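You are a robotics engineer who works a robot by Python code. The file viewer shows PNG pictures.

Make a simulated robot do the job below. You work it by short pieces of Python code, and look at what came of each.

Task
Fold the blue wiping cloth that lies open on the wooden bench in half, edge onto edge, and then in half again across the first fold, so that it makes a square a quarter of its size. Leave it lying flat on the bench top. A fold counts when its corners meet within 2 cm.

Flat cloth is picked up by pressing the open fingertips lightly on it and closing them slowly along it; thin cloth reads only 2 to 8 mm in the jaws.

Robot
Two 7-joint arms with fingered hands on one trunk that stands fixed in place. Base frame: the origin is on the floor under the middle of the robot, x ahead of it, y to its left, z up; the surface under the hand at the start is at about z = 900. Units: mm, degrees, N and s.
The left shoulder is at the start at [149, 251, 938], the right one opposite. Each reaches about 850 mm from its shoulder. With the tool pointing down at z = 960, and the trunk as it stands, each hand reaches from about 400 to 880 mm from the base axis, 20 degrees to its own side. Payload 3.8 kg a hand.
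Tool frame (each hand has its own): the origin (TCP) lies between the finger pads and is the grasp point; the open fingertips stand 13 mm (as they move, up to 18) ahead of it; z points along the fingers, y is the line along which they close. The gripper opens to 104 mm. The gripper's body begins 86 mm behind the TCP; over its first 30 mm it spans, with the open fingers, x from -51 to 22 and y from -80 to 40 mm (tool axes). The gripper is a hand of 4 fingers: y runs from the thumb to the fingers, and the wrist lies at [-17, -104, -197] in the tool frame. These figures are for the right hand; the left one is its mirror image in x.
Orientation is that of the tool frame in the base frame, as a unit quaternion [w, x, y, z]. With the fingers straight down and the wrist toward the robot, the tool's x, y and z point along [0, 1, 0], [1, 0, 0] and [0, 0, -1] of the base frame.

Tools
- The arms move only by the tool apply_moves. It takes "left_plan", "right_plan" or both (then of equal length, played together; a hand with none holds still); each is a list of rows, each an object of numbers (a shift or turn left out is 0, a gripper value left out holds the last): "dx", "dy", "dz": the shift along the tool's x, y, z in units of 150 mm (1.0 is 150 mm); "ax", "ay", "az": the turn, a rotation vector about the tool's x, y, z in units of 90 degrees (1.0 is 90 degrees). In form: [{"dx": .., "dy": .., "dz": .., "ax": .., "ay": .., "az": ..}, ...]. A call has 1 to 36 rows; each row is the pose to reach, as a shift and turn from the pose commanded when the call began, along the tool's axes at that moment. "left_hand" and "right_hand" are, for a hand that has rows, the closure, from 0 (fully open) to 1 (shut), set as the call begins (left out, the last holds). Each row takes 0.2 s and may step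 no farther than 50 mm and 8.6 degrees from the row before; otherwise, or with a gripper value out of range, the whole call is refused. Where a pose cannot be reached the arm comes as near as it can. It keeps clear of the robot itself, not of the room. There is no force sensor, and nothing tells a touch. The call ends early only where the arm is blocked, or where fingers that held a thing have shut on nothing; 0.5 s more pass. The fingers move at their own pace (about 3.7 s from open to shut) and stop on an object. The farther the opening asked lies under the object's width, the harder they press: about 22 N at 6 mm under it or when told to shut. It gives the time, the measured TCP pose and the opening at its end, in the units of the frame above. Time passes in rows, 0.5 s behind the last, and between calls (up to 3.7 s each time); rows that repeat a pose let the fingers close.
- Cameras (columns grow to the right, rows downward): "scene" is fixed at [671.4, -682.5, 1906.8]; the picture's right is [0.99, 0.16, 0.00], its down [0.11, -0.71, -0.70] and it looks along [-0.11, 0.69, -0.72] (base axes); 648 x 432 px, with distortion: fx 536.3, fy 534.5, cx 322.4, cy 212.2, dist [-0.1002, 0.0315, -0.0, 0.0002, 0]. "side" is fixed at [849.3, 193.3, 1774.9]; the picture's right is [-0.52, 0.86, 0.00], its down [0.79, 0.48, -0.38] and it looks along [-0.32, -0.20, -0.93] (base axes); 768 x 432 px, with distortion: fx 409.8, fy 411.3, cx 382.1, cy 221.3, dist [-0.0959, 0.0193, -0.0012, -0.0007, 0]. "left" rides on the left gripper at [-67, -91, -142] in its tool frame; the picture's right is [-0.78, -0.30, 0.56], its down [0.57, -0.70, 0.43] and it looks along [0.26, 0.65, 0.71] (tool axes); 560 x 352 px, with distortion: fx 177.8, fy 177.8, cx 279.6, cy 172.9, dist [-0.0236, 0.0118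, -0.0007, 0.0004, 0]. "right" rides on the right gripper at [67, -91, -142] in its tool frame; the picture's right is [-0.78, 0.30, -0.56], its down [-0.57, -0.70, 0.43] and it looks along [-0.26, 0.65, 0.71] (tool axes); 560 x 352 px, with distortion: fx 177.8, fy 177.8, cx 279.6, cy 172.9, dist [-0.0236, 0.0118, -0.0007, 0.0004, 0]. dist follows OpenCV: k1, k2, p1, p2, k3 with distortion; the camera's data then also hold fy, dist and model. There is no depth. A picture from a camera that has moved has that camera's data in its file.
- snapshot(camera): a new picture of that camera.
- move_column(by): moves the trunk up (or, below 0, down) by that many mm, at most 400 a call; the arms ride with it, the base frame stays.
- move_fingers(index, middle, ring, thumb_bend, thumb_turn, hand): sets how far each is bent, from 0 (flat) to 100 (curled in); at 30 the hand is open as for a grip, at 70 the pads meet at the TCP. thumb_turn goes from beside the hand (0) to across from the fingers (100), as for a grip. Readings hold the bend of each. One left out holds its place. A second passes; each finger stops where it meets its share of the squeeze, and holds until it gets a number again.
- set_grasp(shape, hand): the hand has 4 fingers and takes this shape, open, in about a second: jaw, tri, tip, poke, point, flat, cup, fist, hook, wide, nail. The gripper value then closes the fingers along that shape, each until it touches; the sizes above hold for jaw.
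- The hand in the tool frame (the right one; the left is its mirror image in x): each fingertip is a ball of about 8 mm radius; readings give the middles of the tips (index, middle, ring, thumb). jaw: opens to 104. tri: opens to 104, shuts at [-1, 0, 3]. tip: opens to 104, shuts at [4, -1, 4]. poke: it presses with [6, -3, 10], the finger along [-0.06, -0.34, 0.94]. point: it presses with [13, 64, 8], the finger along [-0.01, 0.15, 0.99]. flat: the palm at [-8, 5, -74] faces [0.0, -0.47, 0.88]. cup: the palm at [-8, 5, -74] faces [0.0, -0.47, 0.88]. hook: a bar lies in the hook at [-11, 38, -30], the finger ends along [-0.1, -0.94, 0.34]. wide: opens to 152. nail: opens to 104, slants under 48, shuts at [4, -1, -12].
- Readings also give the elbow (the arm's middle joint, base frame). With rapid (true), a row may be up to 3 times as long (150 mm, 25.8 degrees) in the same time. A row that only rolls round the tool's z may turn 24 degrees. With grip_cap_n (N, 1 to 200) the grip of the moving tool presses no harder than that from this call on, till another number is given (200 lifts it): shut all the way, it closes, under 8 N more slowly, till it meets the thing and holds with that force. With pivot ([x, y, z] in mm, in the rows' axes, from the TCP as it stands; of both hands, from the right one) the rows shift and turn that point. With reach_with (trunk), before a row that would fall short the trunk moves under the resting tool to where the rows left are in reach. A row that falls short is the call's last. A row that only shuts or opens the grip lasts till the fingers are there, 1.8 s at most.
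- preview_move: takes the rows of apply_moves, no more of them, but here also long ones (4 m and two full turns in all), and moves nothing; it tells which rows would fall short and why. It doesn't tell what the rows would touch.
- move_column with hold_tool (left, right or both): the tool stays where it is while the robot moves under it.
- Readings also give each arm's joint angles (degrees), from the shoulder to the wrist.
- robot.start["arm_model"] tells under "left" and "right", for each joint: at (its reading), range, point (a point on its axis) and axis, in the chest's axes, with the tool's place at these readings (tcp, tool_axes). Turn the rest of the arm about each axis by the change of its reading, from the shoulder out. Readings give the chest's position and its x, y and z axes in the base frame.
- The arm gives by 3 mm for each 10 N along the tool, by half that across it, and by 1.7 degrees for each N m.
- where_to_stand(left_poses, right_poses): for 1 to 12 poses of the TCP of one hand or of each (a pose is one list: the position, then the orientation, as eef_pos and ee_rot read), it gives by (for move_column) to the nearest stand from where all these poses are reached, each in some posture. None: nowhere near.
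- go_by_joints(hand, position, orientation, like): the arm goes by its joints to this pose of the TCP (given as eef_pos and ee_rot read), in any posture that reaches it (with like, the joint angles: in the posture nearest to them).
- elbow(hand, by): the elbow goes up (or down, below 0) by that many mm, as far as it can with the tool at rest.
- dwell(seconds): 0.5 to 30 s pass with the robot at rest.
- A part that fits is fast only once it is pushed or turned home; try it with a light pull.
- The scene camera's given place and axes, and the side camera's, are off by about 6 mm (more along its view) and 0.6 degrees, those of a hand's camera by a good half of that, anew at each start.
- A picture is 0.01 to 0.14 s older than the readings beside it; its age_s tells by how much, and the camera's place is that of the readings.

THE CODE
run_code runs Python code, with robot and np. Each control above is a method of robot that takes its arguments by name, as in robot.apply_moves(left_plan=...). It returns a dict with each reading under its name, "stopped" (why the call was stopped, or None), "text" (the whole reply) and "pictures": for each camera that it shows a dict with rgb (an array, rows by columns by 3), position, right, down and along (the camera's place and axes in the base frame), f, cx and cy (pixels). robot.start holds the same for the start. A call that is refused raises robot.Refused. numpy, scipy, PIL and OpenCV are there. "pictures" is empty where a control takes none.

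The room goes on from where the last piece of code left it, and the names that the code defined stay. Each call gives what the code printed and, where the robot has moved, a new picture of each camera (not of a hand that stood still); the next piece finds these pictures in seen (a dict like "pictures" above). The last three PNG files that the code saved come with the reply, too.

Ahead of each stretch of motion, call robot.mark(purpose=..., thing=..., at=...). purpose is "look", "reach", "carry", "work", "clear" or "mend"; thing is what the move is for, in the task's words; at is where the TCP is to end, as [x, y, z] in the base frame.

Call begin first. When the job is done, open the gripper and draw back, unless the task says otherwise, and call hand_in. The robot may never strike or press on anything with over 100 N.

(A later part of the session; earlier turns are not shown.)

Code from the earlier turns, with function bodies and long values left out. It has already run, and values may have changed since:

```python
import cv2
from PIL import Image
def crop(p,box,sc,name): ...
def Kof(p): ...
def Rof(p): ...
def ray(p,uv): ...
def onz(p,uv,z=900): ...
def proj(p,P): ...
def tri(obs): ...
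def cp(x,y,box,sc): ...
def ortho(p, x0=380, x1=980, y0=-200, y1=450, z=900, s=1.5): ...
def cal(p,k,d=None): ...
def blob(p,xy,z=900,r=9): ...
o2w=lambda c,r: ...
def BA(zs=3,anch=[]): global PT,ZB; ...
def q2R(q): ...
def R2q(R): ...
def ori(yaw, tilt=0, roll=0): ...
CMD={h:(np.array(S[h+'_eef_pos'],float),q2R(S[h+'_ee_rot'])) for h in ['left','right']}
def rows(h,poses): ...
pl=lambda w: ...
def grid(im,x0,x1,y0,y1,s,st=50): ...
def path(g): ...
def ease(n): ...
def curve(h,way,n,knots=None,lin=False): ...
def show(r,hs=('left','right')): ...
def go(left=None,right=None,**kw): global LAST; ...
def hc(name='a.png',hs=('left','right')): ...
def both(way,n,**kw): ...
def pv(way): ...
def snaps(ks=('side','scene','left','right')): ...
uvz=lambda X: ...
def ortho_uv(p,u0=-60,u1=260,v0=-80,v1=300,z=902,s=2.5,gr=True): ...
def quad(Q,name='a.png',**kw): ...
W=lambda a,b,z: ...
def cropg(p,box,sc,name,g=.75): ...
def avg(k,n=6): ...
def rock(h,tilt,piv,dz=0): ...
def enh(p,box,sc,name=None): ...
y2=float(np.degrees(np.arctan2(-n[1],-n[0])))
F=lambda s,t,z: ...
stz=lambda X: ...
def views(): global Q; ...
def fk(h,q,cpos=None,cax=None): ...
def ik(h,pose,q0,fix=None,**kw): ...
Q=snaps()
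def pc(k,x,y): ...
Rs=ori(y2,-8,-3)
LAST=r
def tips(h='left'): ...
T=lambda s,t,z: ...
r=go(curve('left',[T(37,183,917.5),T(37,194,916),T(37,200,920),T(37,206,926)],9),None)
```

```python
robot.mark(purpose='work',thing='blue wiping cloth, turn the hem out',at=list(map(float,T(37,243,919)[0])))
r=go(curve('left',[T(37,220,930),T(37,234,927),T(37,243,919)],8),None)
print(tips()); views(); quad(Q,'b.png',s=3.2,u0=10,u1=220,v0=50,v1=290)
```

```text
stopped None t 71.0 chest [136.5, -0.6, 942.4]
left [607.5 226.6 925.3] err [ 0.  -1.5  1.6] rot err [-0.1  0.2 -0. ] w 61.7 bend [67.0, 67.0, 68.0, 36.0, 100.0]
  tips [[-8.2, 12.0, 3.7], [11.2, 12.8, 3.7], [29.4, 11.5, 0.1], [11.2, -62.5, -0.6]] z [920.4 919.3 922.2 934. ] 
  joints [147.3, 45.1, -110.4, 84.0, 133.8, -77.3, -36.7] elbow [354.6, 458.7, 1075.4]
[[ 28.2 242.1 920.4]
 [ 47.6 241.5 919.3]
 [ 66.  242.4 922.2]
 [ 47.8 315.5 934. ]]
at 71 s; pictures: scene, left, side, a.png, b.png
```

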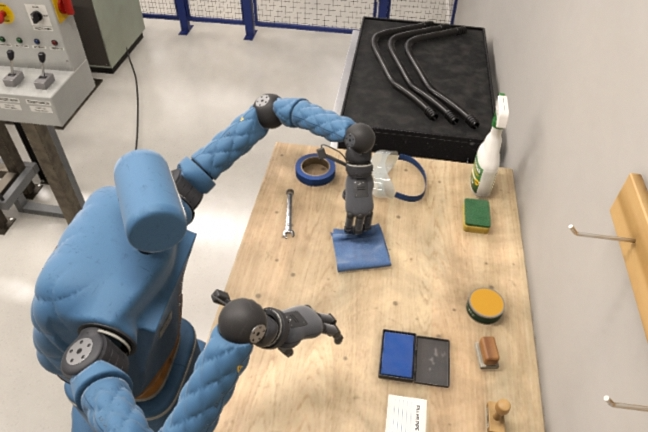

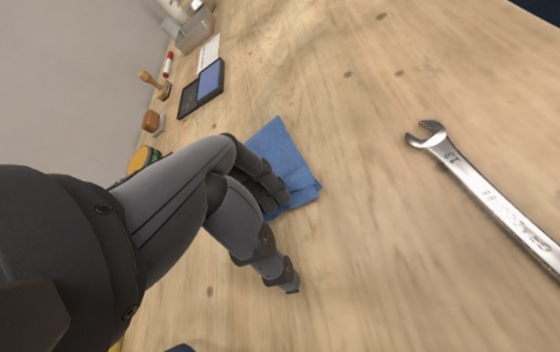

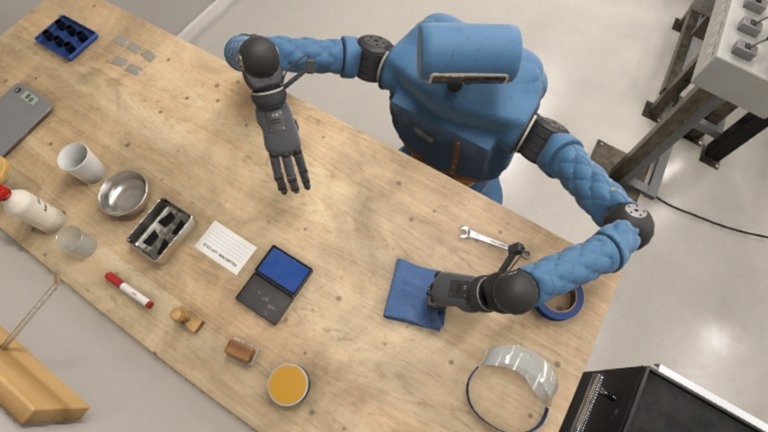

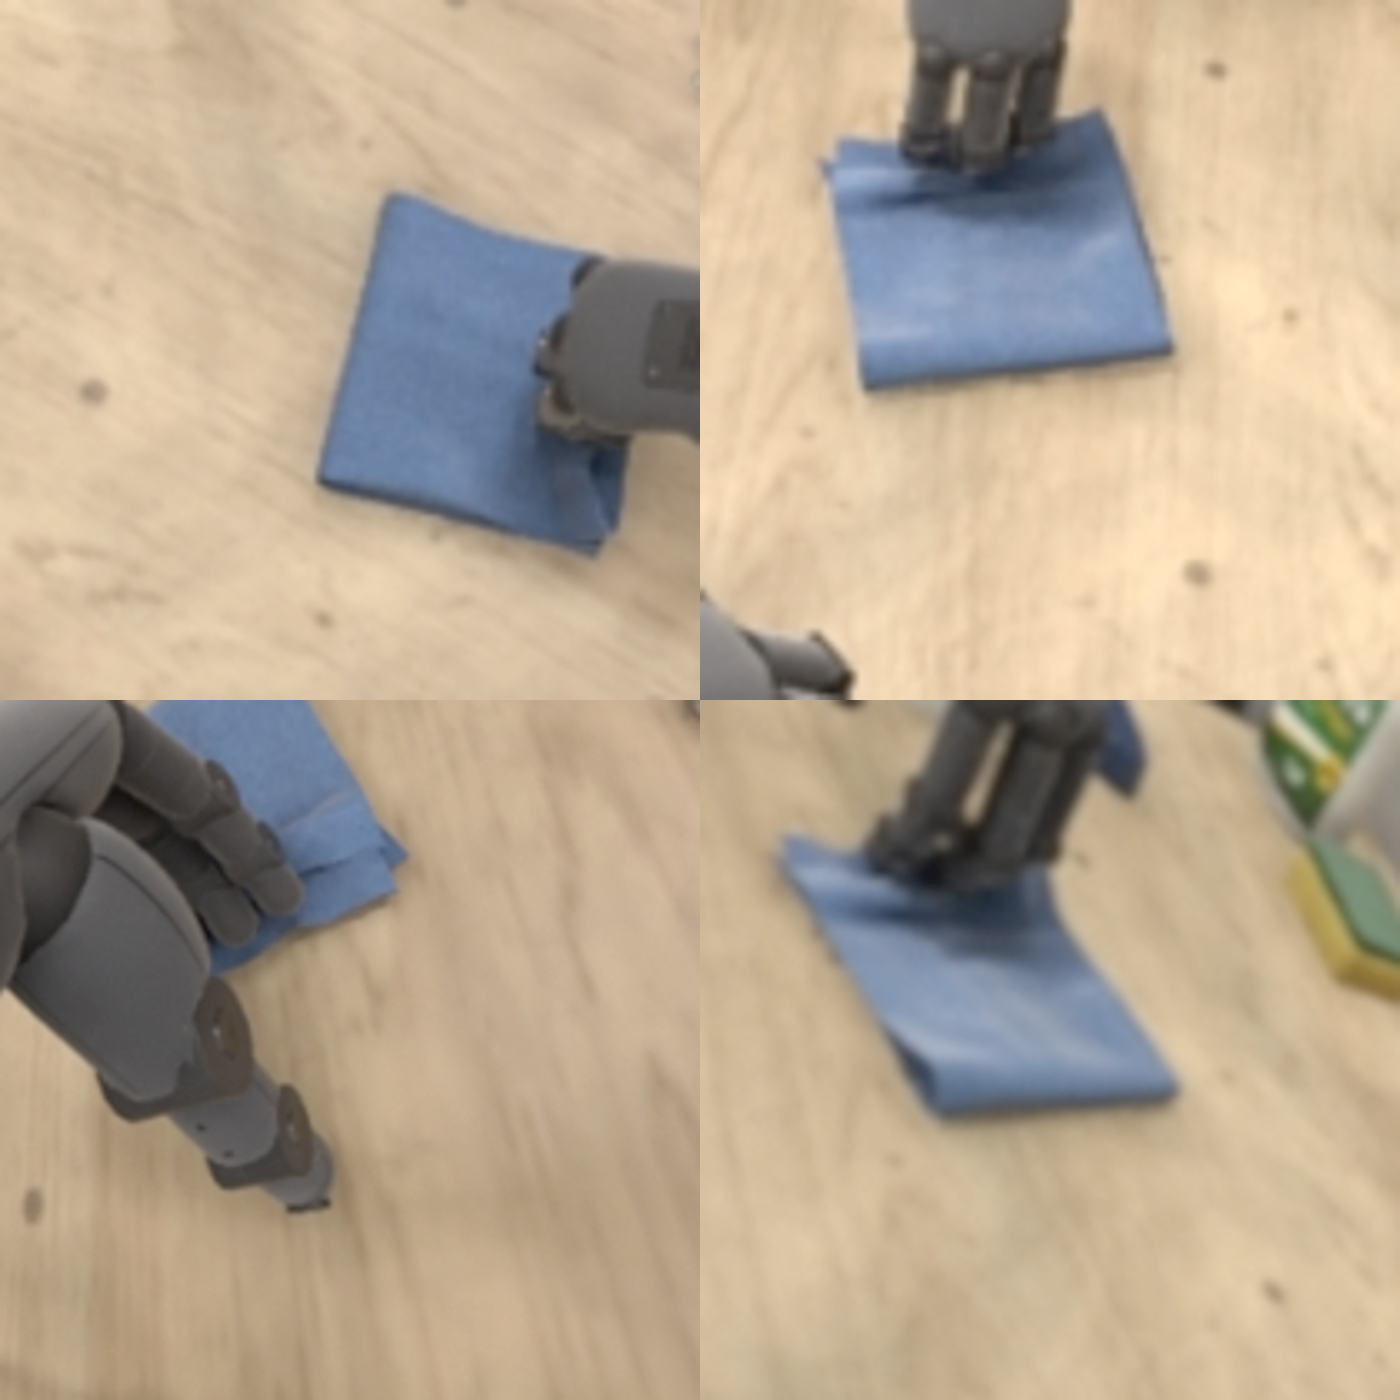

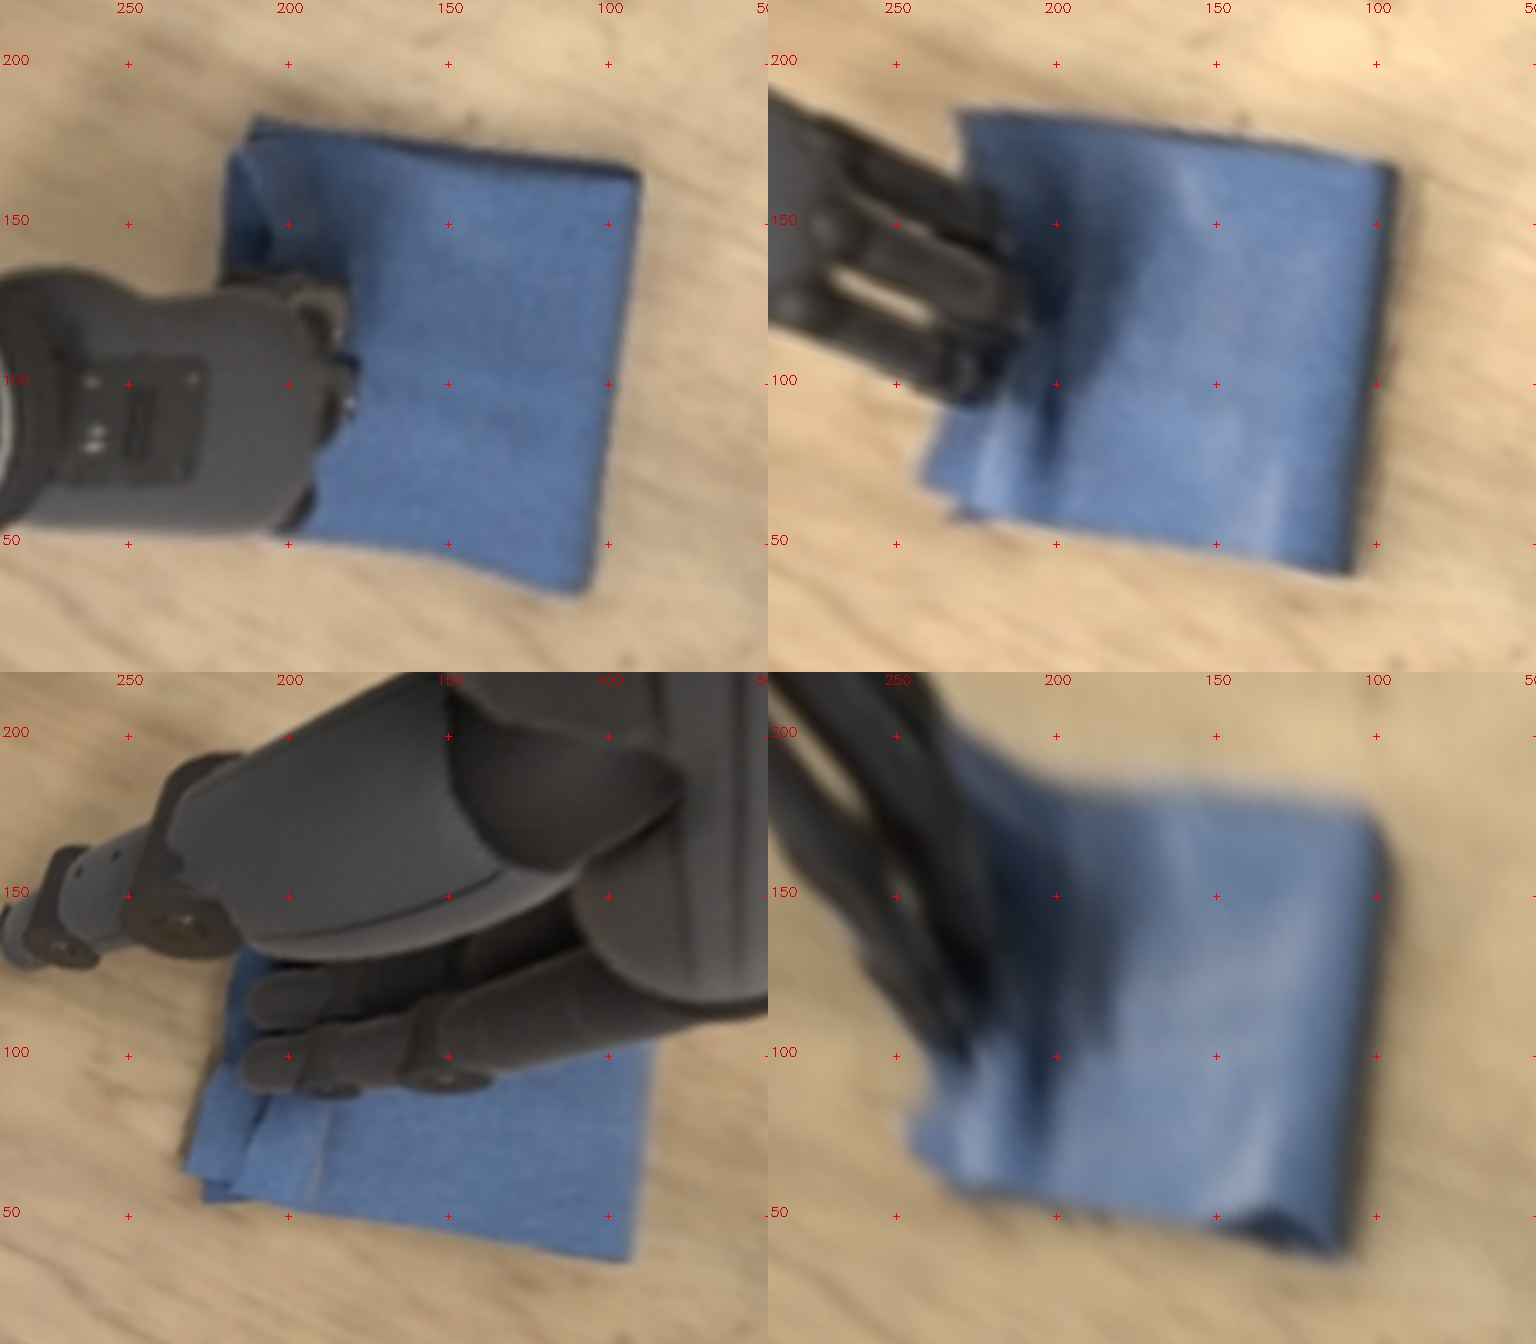

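```python
robot.mark(purpose='clear',thing='blue wiping cloth',at=list(map(float,F(42,275,975))))
r=go(curve('left',[(F(37,257,940),Rs),(F(42,275,975),ori(y2+8,-5,0))],7),None)
Q={k:avg(k,3) for k in ['side','scene','left','right']}
quad(Q,'b.png',s=3.2,u0=10,u1=220,v0=50,v1=290)
def zooms(name='a.png',c=None,half=95,en=False):
    c=F(57,190,908) if c is None else c; ims=[]
    for k in ['side','scene','left','right']:
        p=Q[k]; uv=proj(p,c)[0]; hh=max(8,int(half*p['f']/((c-p['position'])@p['along'])))
        box=(int(uv[0])-hh,int(uv[1])-hh,int(uv[0])+hh,int(uv[1])+hh); BOX[k]=(box[0],box[1],2*hh)
        im=cv2.resize(enh(p,box,700/(2*hh)),(700,700)) if en else (255*(np.array(Image.fromarray(p['rgb']).crop(box).resize((700,700),Image.BICUBIC))/255.)**.8).astype('u1')
        ims.append(im)
    Image.fromarray(np.vstack([np.hstack(ims[:2]),np.hstack(ims[2:])])).save(name)
BOX={}
def pc(k,x,y): return (Q[k],cp(x%700,y%700,BOX[k][:2],700/BOX[k][2]))
zooms()
```

```text
stopped None t 72.7 chest [136.2, -0.5, 942.7]
left [607.2 248.5 976.8] err [ 0.6 -0.2  1.8] rot err [ 0.3 -0.  -0.2] w 61.6 bend [67.0, 67.0, 68.0, 36.0, 100.0]
  tips [[-8.2, 12.0, 3.7], [11.2, 12.8, 3.7], [29.4, 11.5, 0.1], [11.2, -62.5, -0.6]] z [972.  971.9 975.6 983.1] 
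  joints [151.1, 48.1, -106.7, 83.1, 130.6, -79.4, -29.5] elbow [334.2, 469.9, 1085.6]
at 73 s; pictures: scene, left, side, b.png, a.png
```

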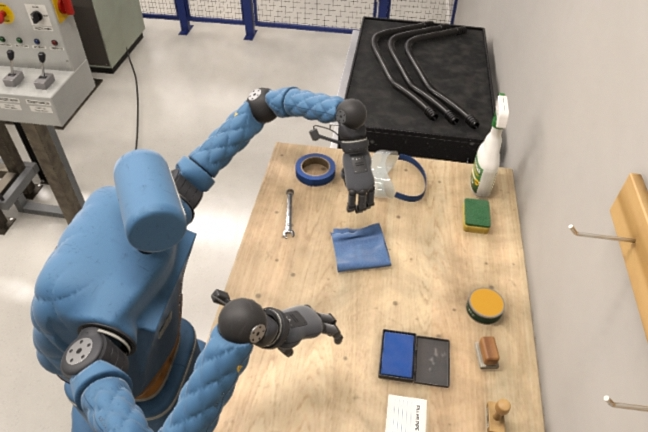

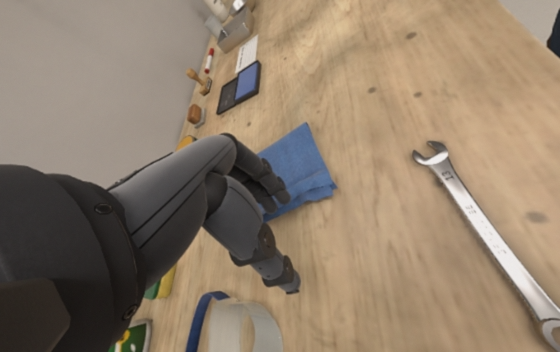

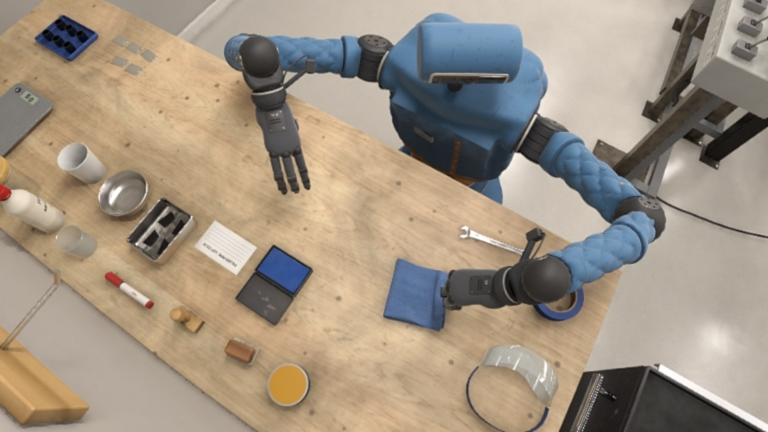

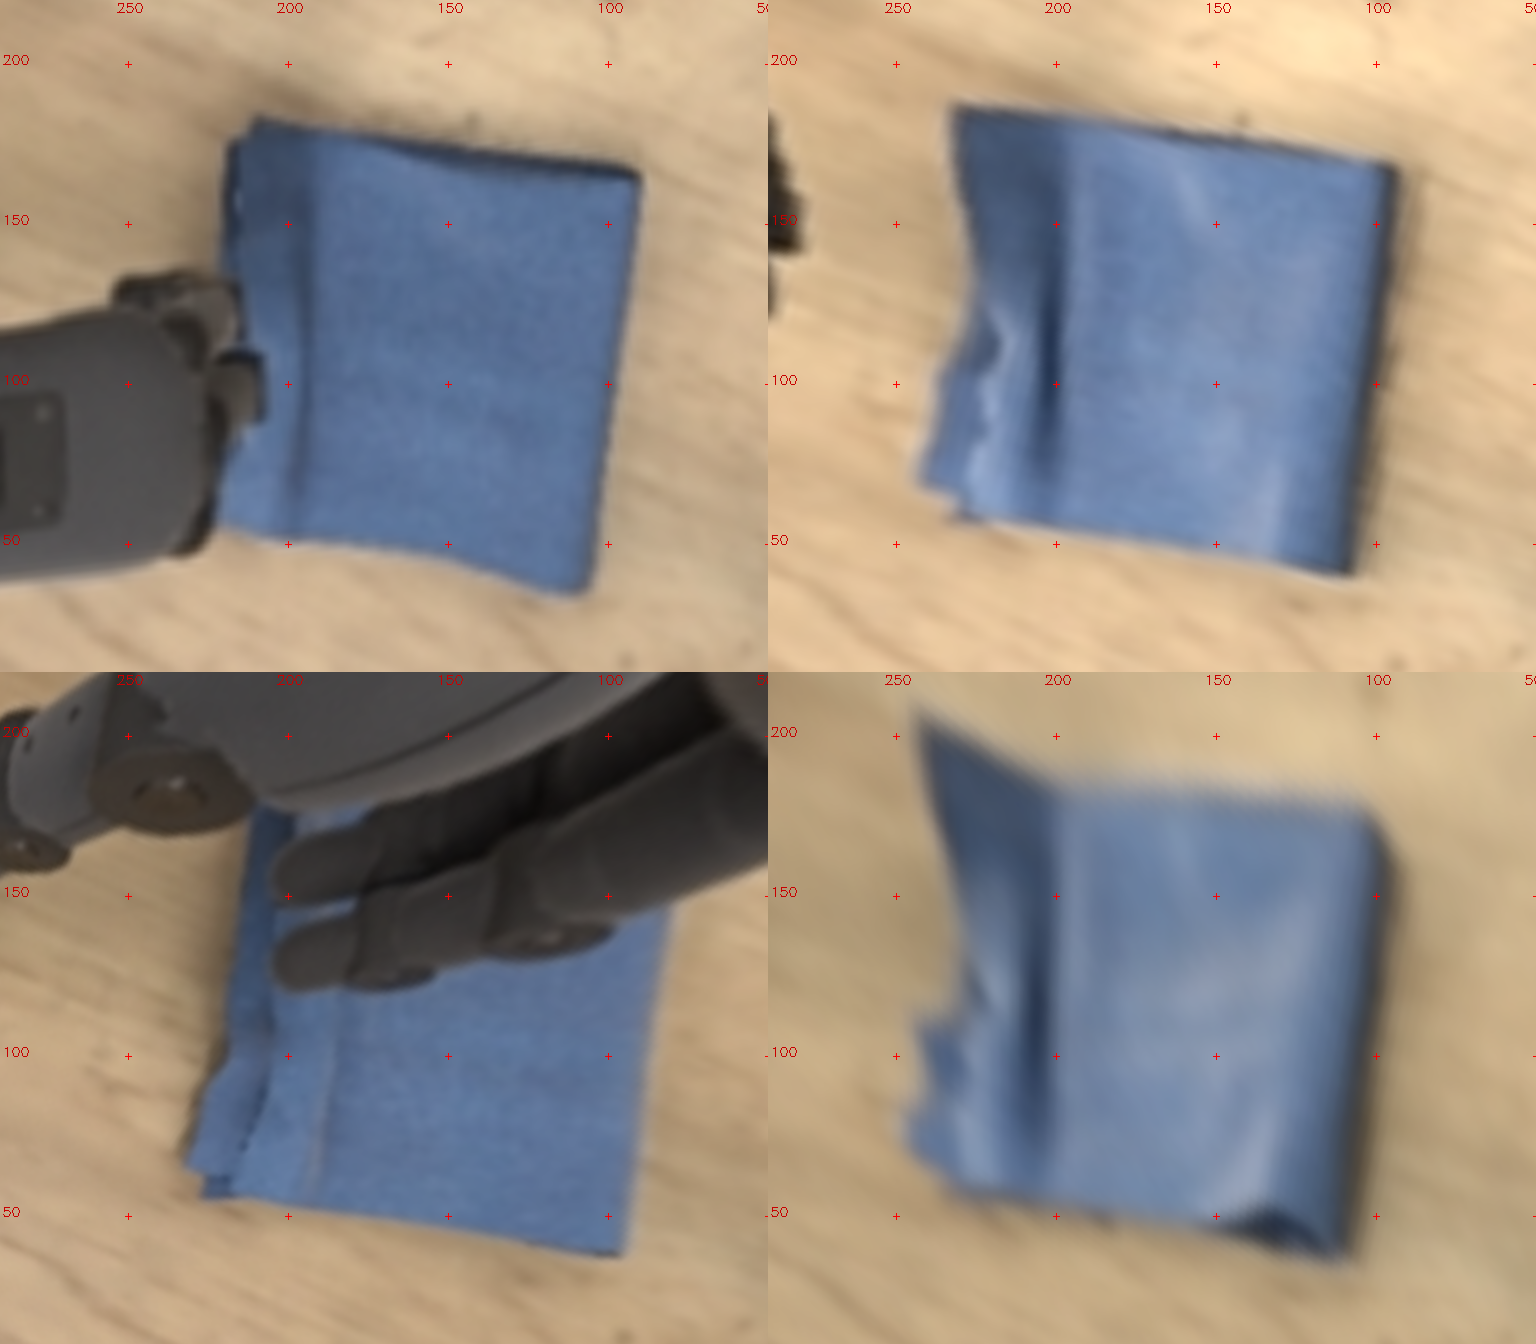

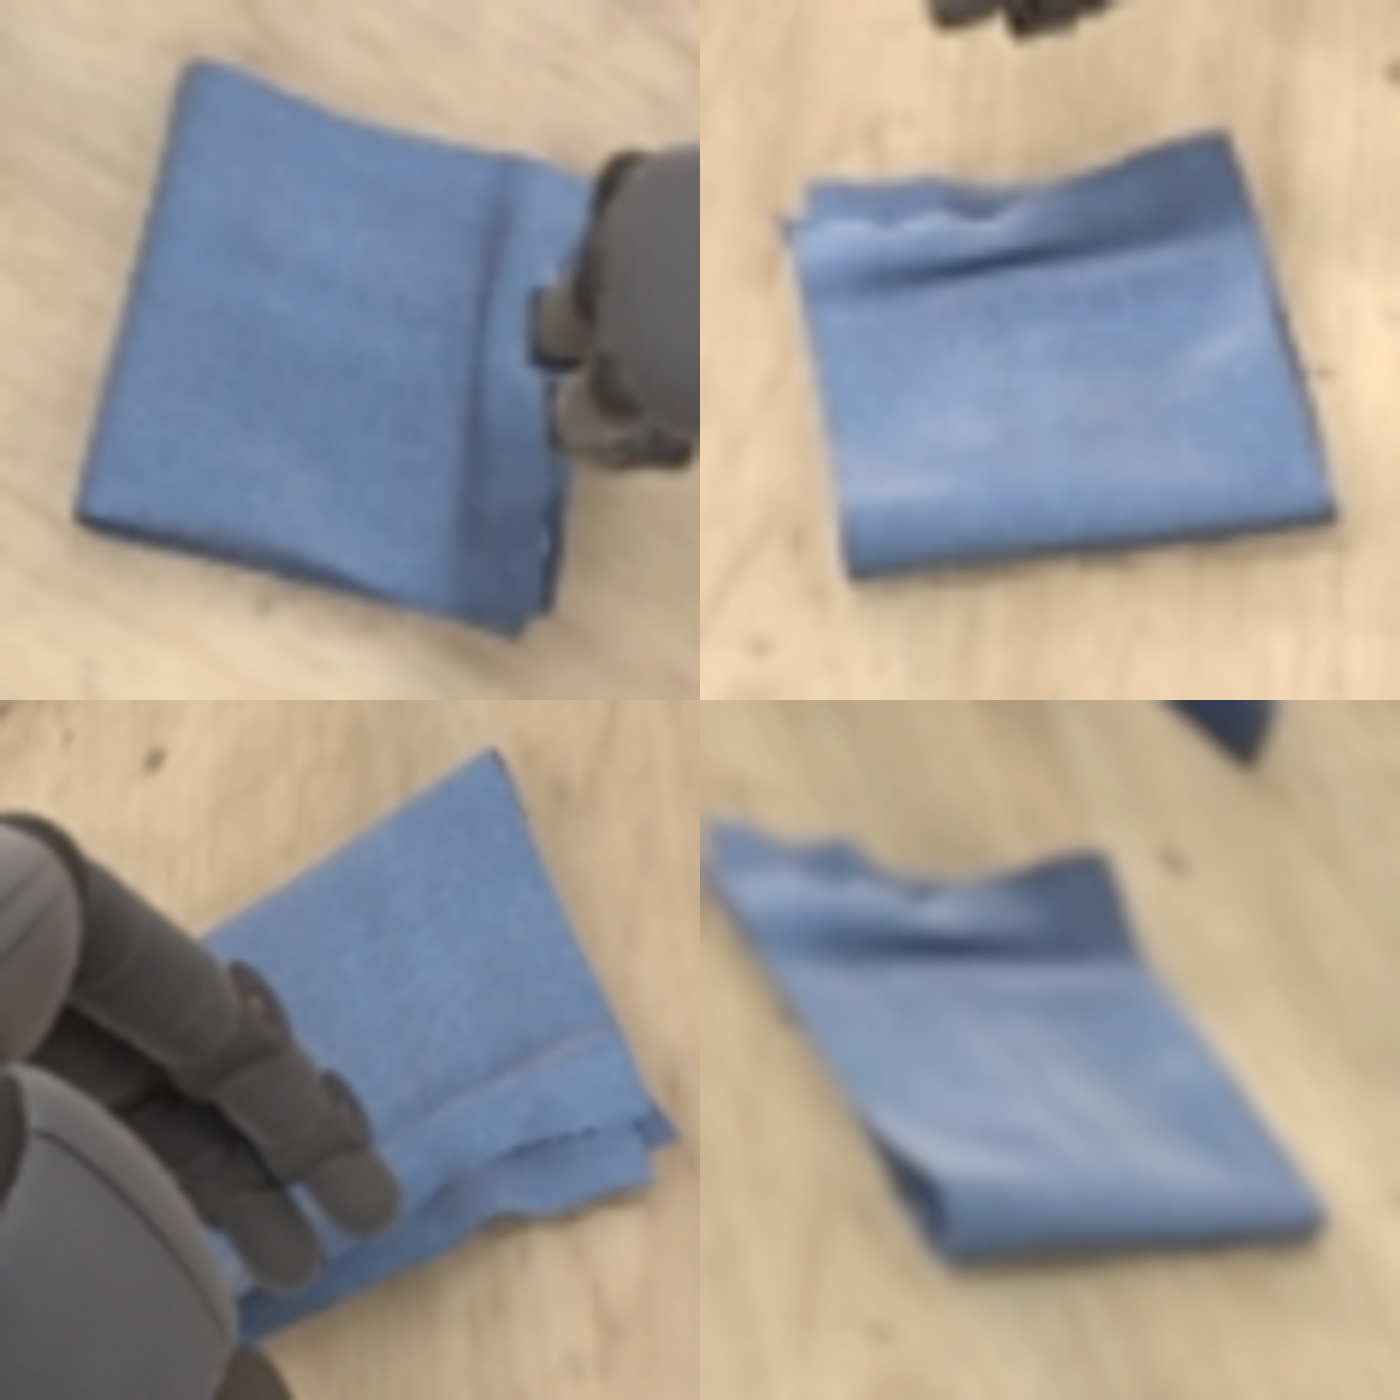

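```python
for nm,o in {'c2':[pc('left',682,1138),pc('scene',779,215)],
 'c3':[pc('left',654,1186),pc('scene',803,183),pc('right',707,822)],
 'c4':[pc('left',647,1116),pc('scene',792,222)],
 'far_top':[pc('side',553,612),pc('scene',1228,130),pc('right',1108,848)],
 'crease':[pc('side',487,290),pc('scene',980,268),pc('right',920,948)],
 }.items():
    X,er=tri(o); print(nm,stz(X),np.array(er))
print('far low',stz(onz(*pc('side',520,642),904)))
cropg(Q['left'],(285,160,345,215),16,'a.png',.7); enh(Q['left'],(285,160,345,215),16,'b.png'); cropg(Q['scene'],(325,218,390,250),18,'c.png',1)
```

```text
c2 [-10.3 249.7 906.8] [1. 1.]
c3 [ -2.8 258.8 909. ] [1.1 1.2 2.1]
c4 [ -6.9 243.4 910.8] [0.1 0.1]
far_top [112.8 256.  921.2] [1.  2.4 2.9]
crease [ 34.9 220.6 912.2] [3.2 5.9 3.2]
far low [119.6 250.3 904. ]
at 73 s; pictures: a.png, b.png, c.png
```

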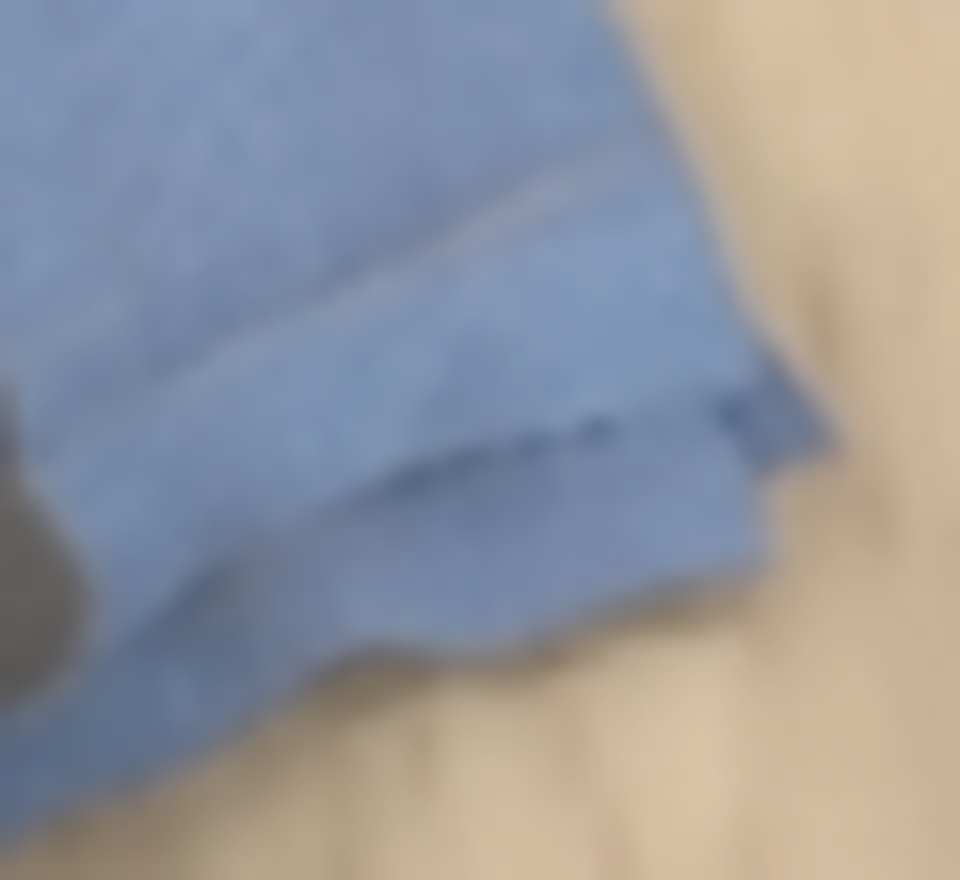

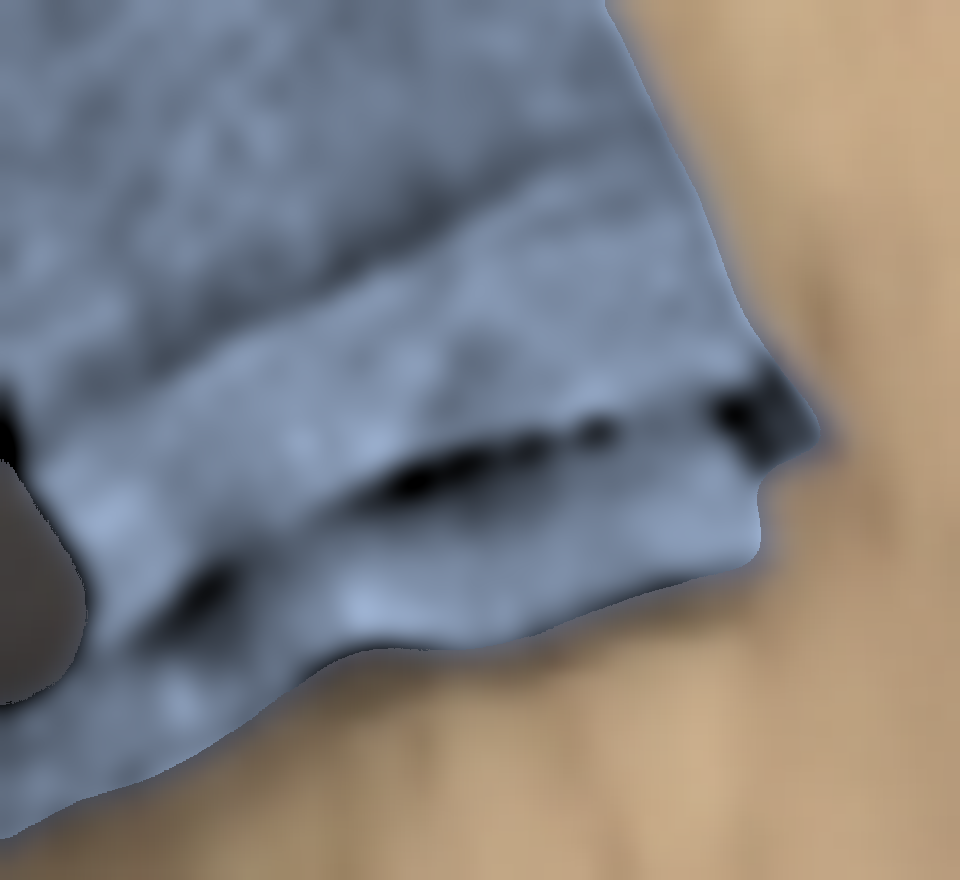

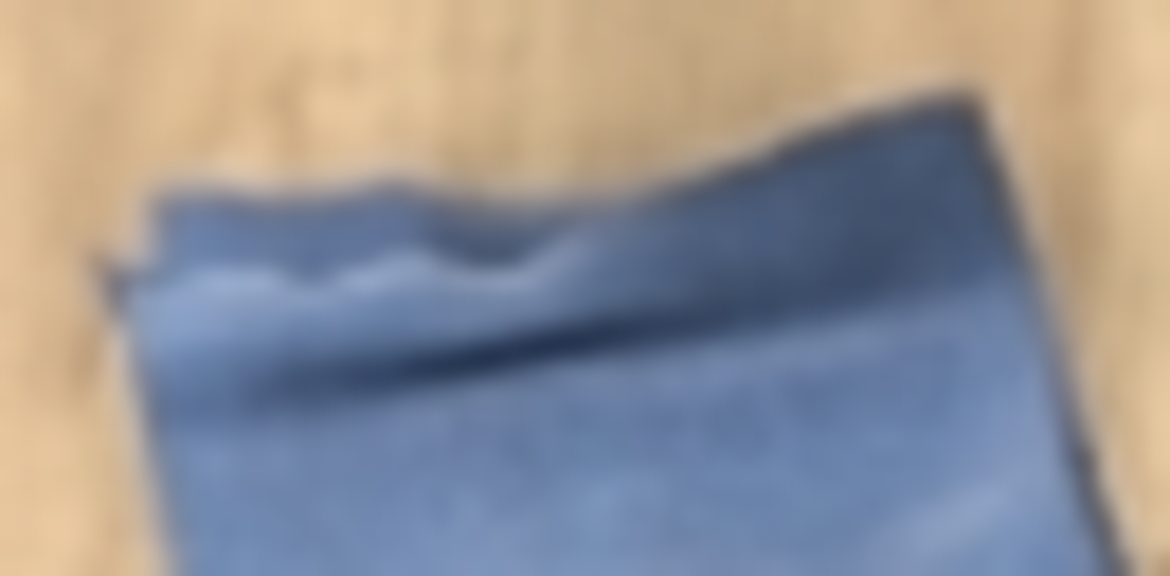

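```python
off=tips()[1]-stz(CMD['left'][0]); print(off)
Rp=CMD['left'][1]
TP=lambda s,t,z:(F(s-off[0],t-off[1],z-off[2]),Rp)
q,pts,er=ik('left',TP(106,240,914),np.array(LAST['left_joint angles'])); print(q,pts[3],er)
robot.mark(purpose='work',thing='blue wiping cloth, pat the raised corner flat',at=list(map(float,TP(106,240,913.5)[0])))
w=curve('left',[TP(104,241,945),TP(106,240,930),TP(106,240,913.5)],10)
r=go(w,None); print(tips())
Q=snaps(); zooms()
```

```text
[ 13.4 -11.   -3.1]
[ 141.4   42.6 -107.9   74.3  129.4  -73.6  -36.8] [ 374.4  447.3 1061.7] 0.0005277201337321458
stopped None t 75.1 chest [136.2, -0.6, 942.8]
left [663.4 238.7 917.6] err [ 1.5 -1.4  1. ] rot err [ 0.3 -0.  -0.2] w 61.4 bend [68.0, 68.0, 68.0, 36.0, 100.0]
  tips [[-8.2, 12.0, 3.7], [11.1, 11.0, 4.9], [29.4, 11.5, 0.1], [11.2, -62.5, -0.6]] z [912.8 911.7 916.4 923.9] 
  joints [142.0, 43.1, -107.4, 75.5, 128.7, -73.9, -35.5] elbow [374.1, 453.1, 1063.0]
[[ 87.2 236.6 912.8]
 [106.1 240.5 911.7]
 [124.4 242.1 916.4]
 [ 95.8 312.4 923.9]]
at 75 s; pictures: scene, left, side, a.png
```

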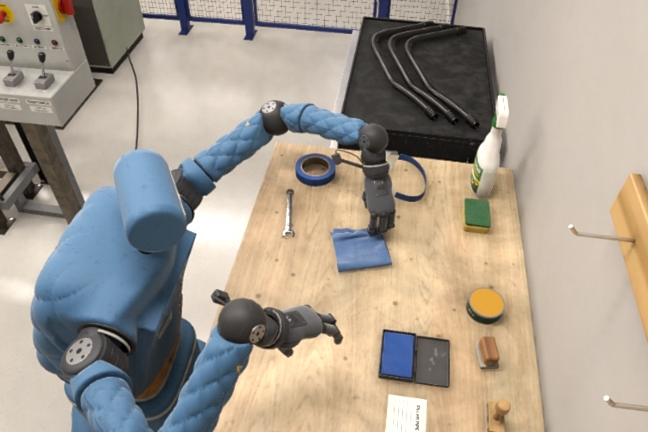

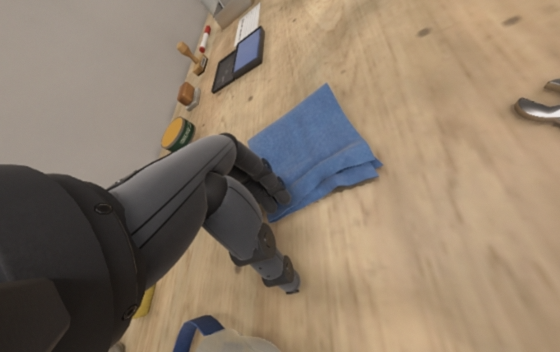

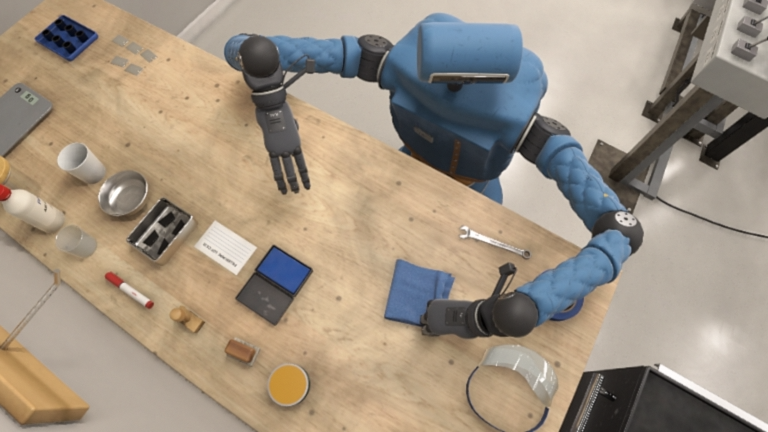

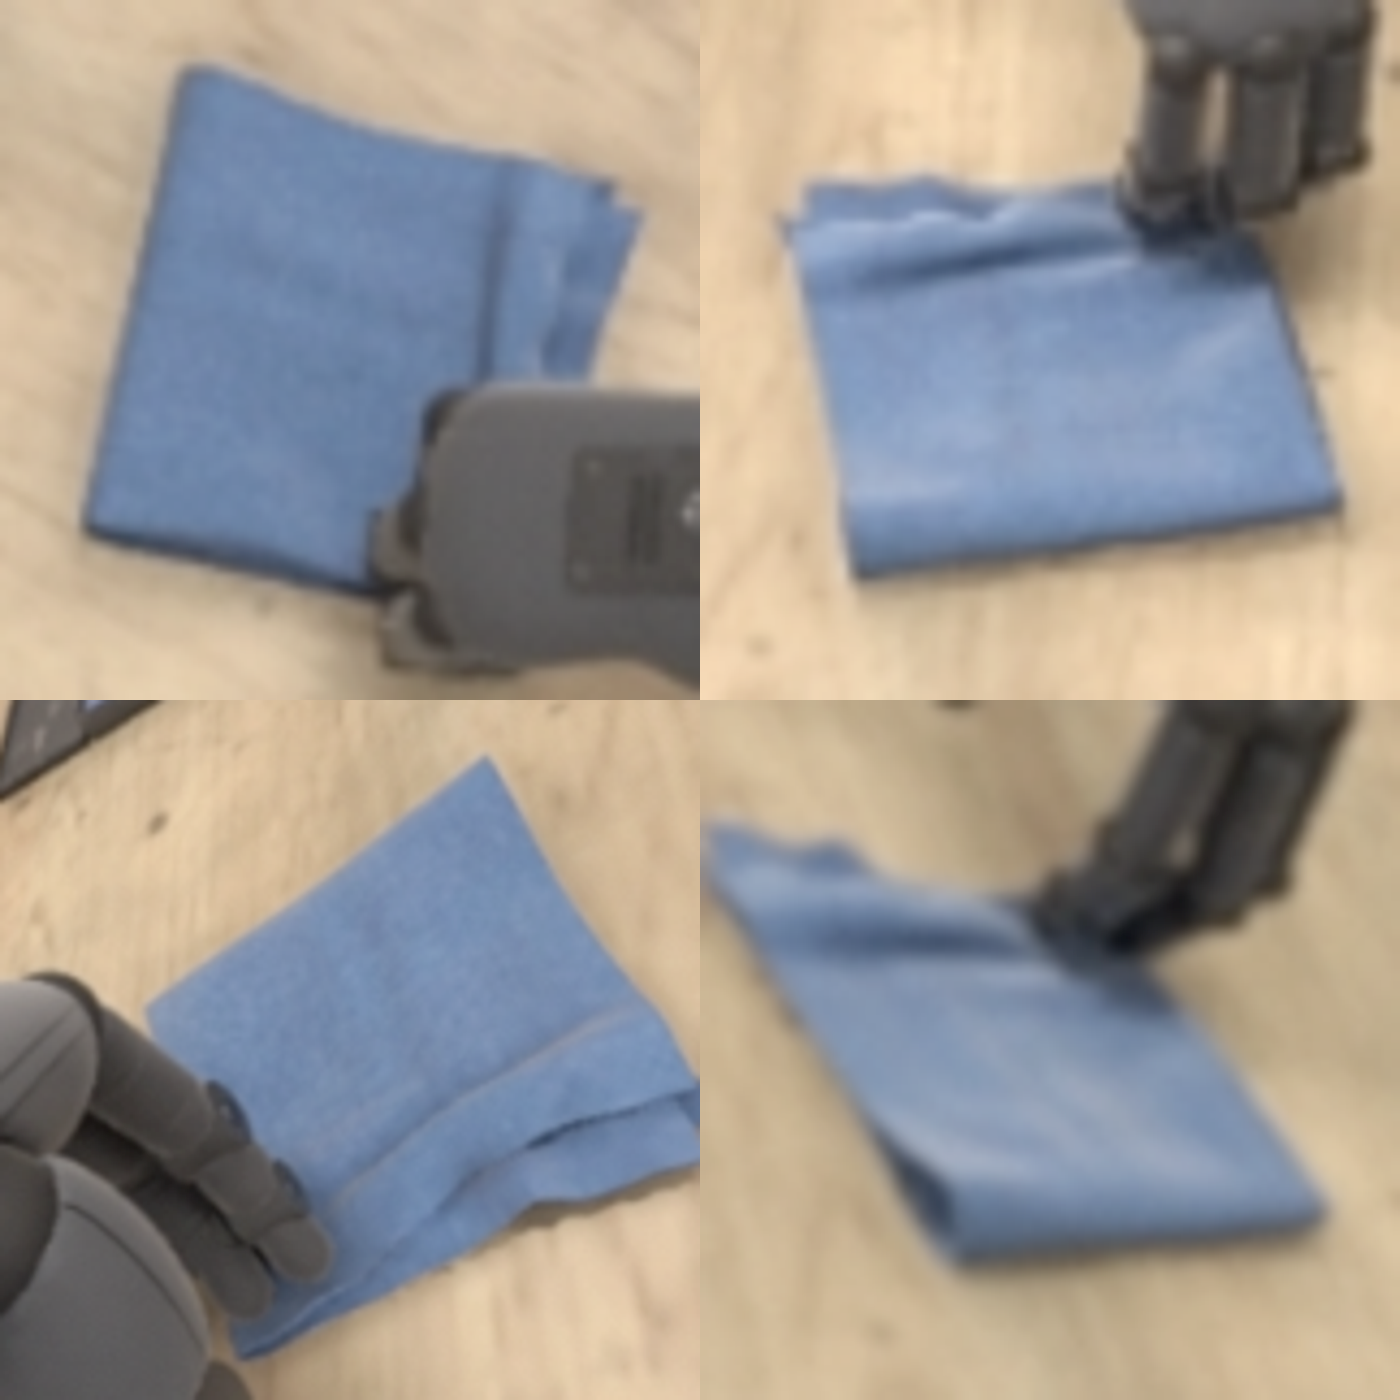

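```python
Qp=Q
robot.mark(purpose='clear',thing='blue wiping cloth',at=[570,320,1080])
r=go(curve('left',[TP(106,240,935),TP(98,252,985)],7),None)
Q={k:avg(k,2) for k in ['side','scene','left','right']}; zooms(half=105); quad(Q,'b.png',s=3.2,u0=10,u1=220,v0=50,v1=290)
```

```text
stopped None t 77.0 chest [136.6, -0.6, 942.4]
left [651.6 248.  989.4] err [ 0.8 -1.4  1.3] rot err [ 0.3 -0.  -0.2] w 61.4 bend [67.0, 67.0, 68.0, 36.0, 100.0]
  tips [[-8.2, 12.0, 3.7], [10.5, 12.2, 3.7], [29.4, 11.5, 0.1], [11.2, -62.5, -0.6]] z [984.6 984.6 988.2 995.7] 
  joints [147.8, 40.1, -105.9, 67.5, 131.9, -83.1, -36.1] elbow [361.9, 436.1, 1089.3]
at 77 s; pictures: scene, left, side, a.png, b.png
```

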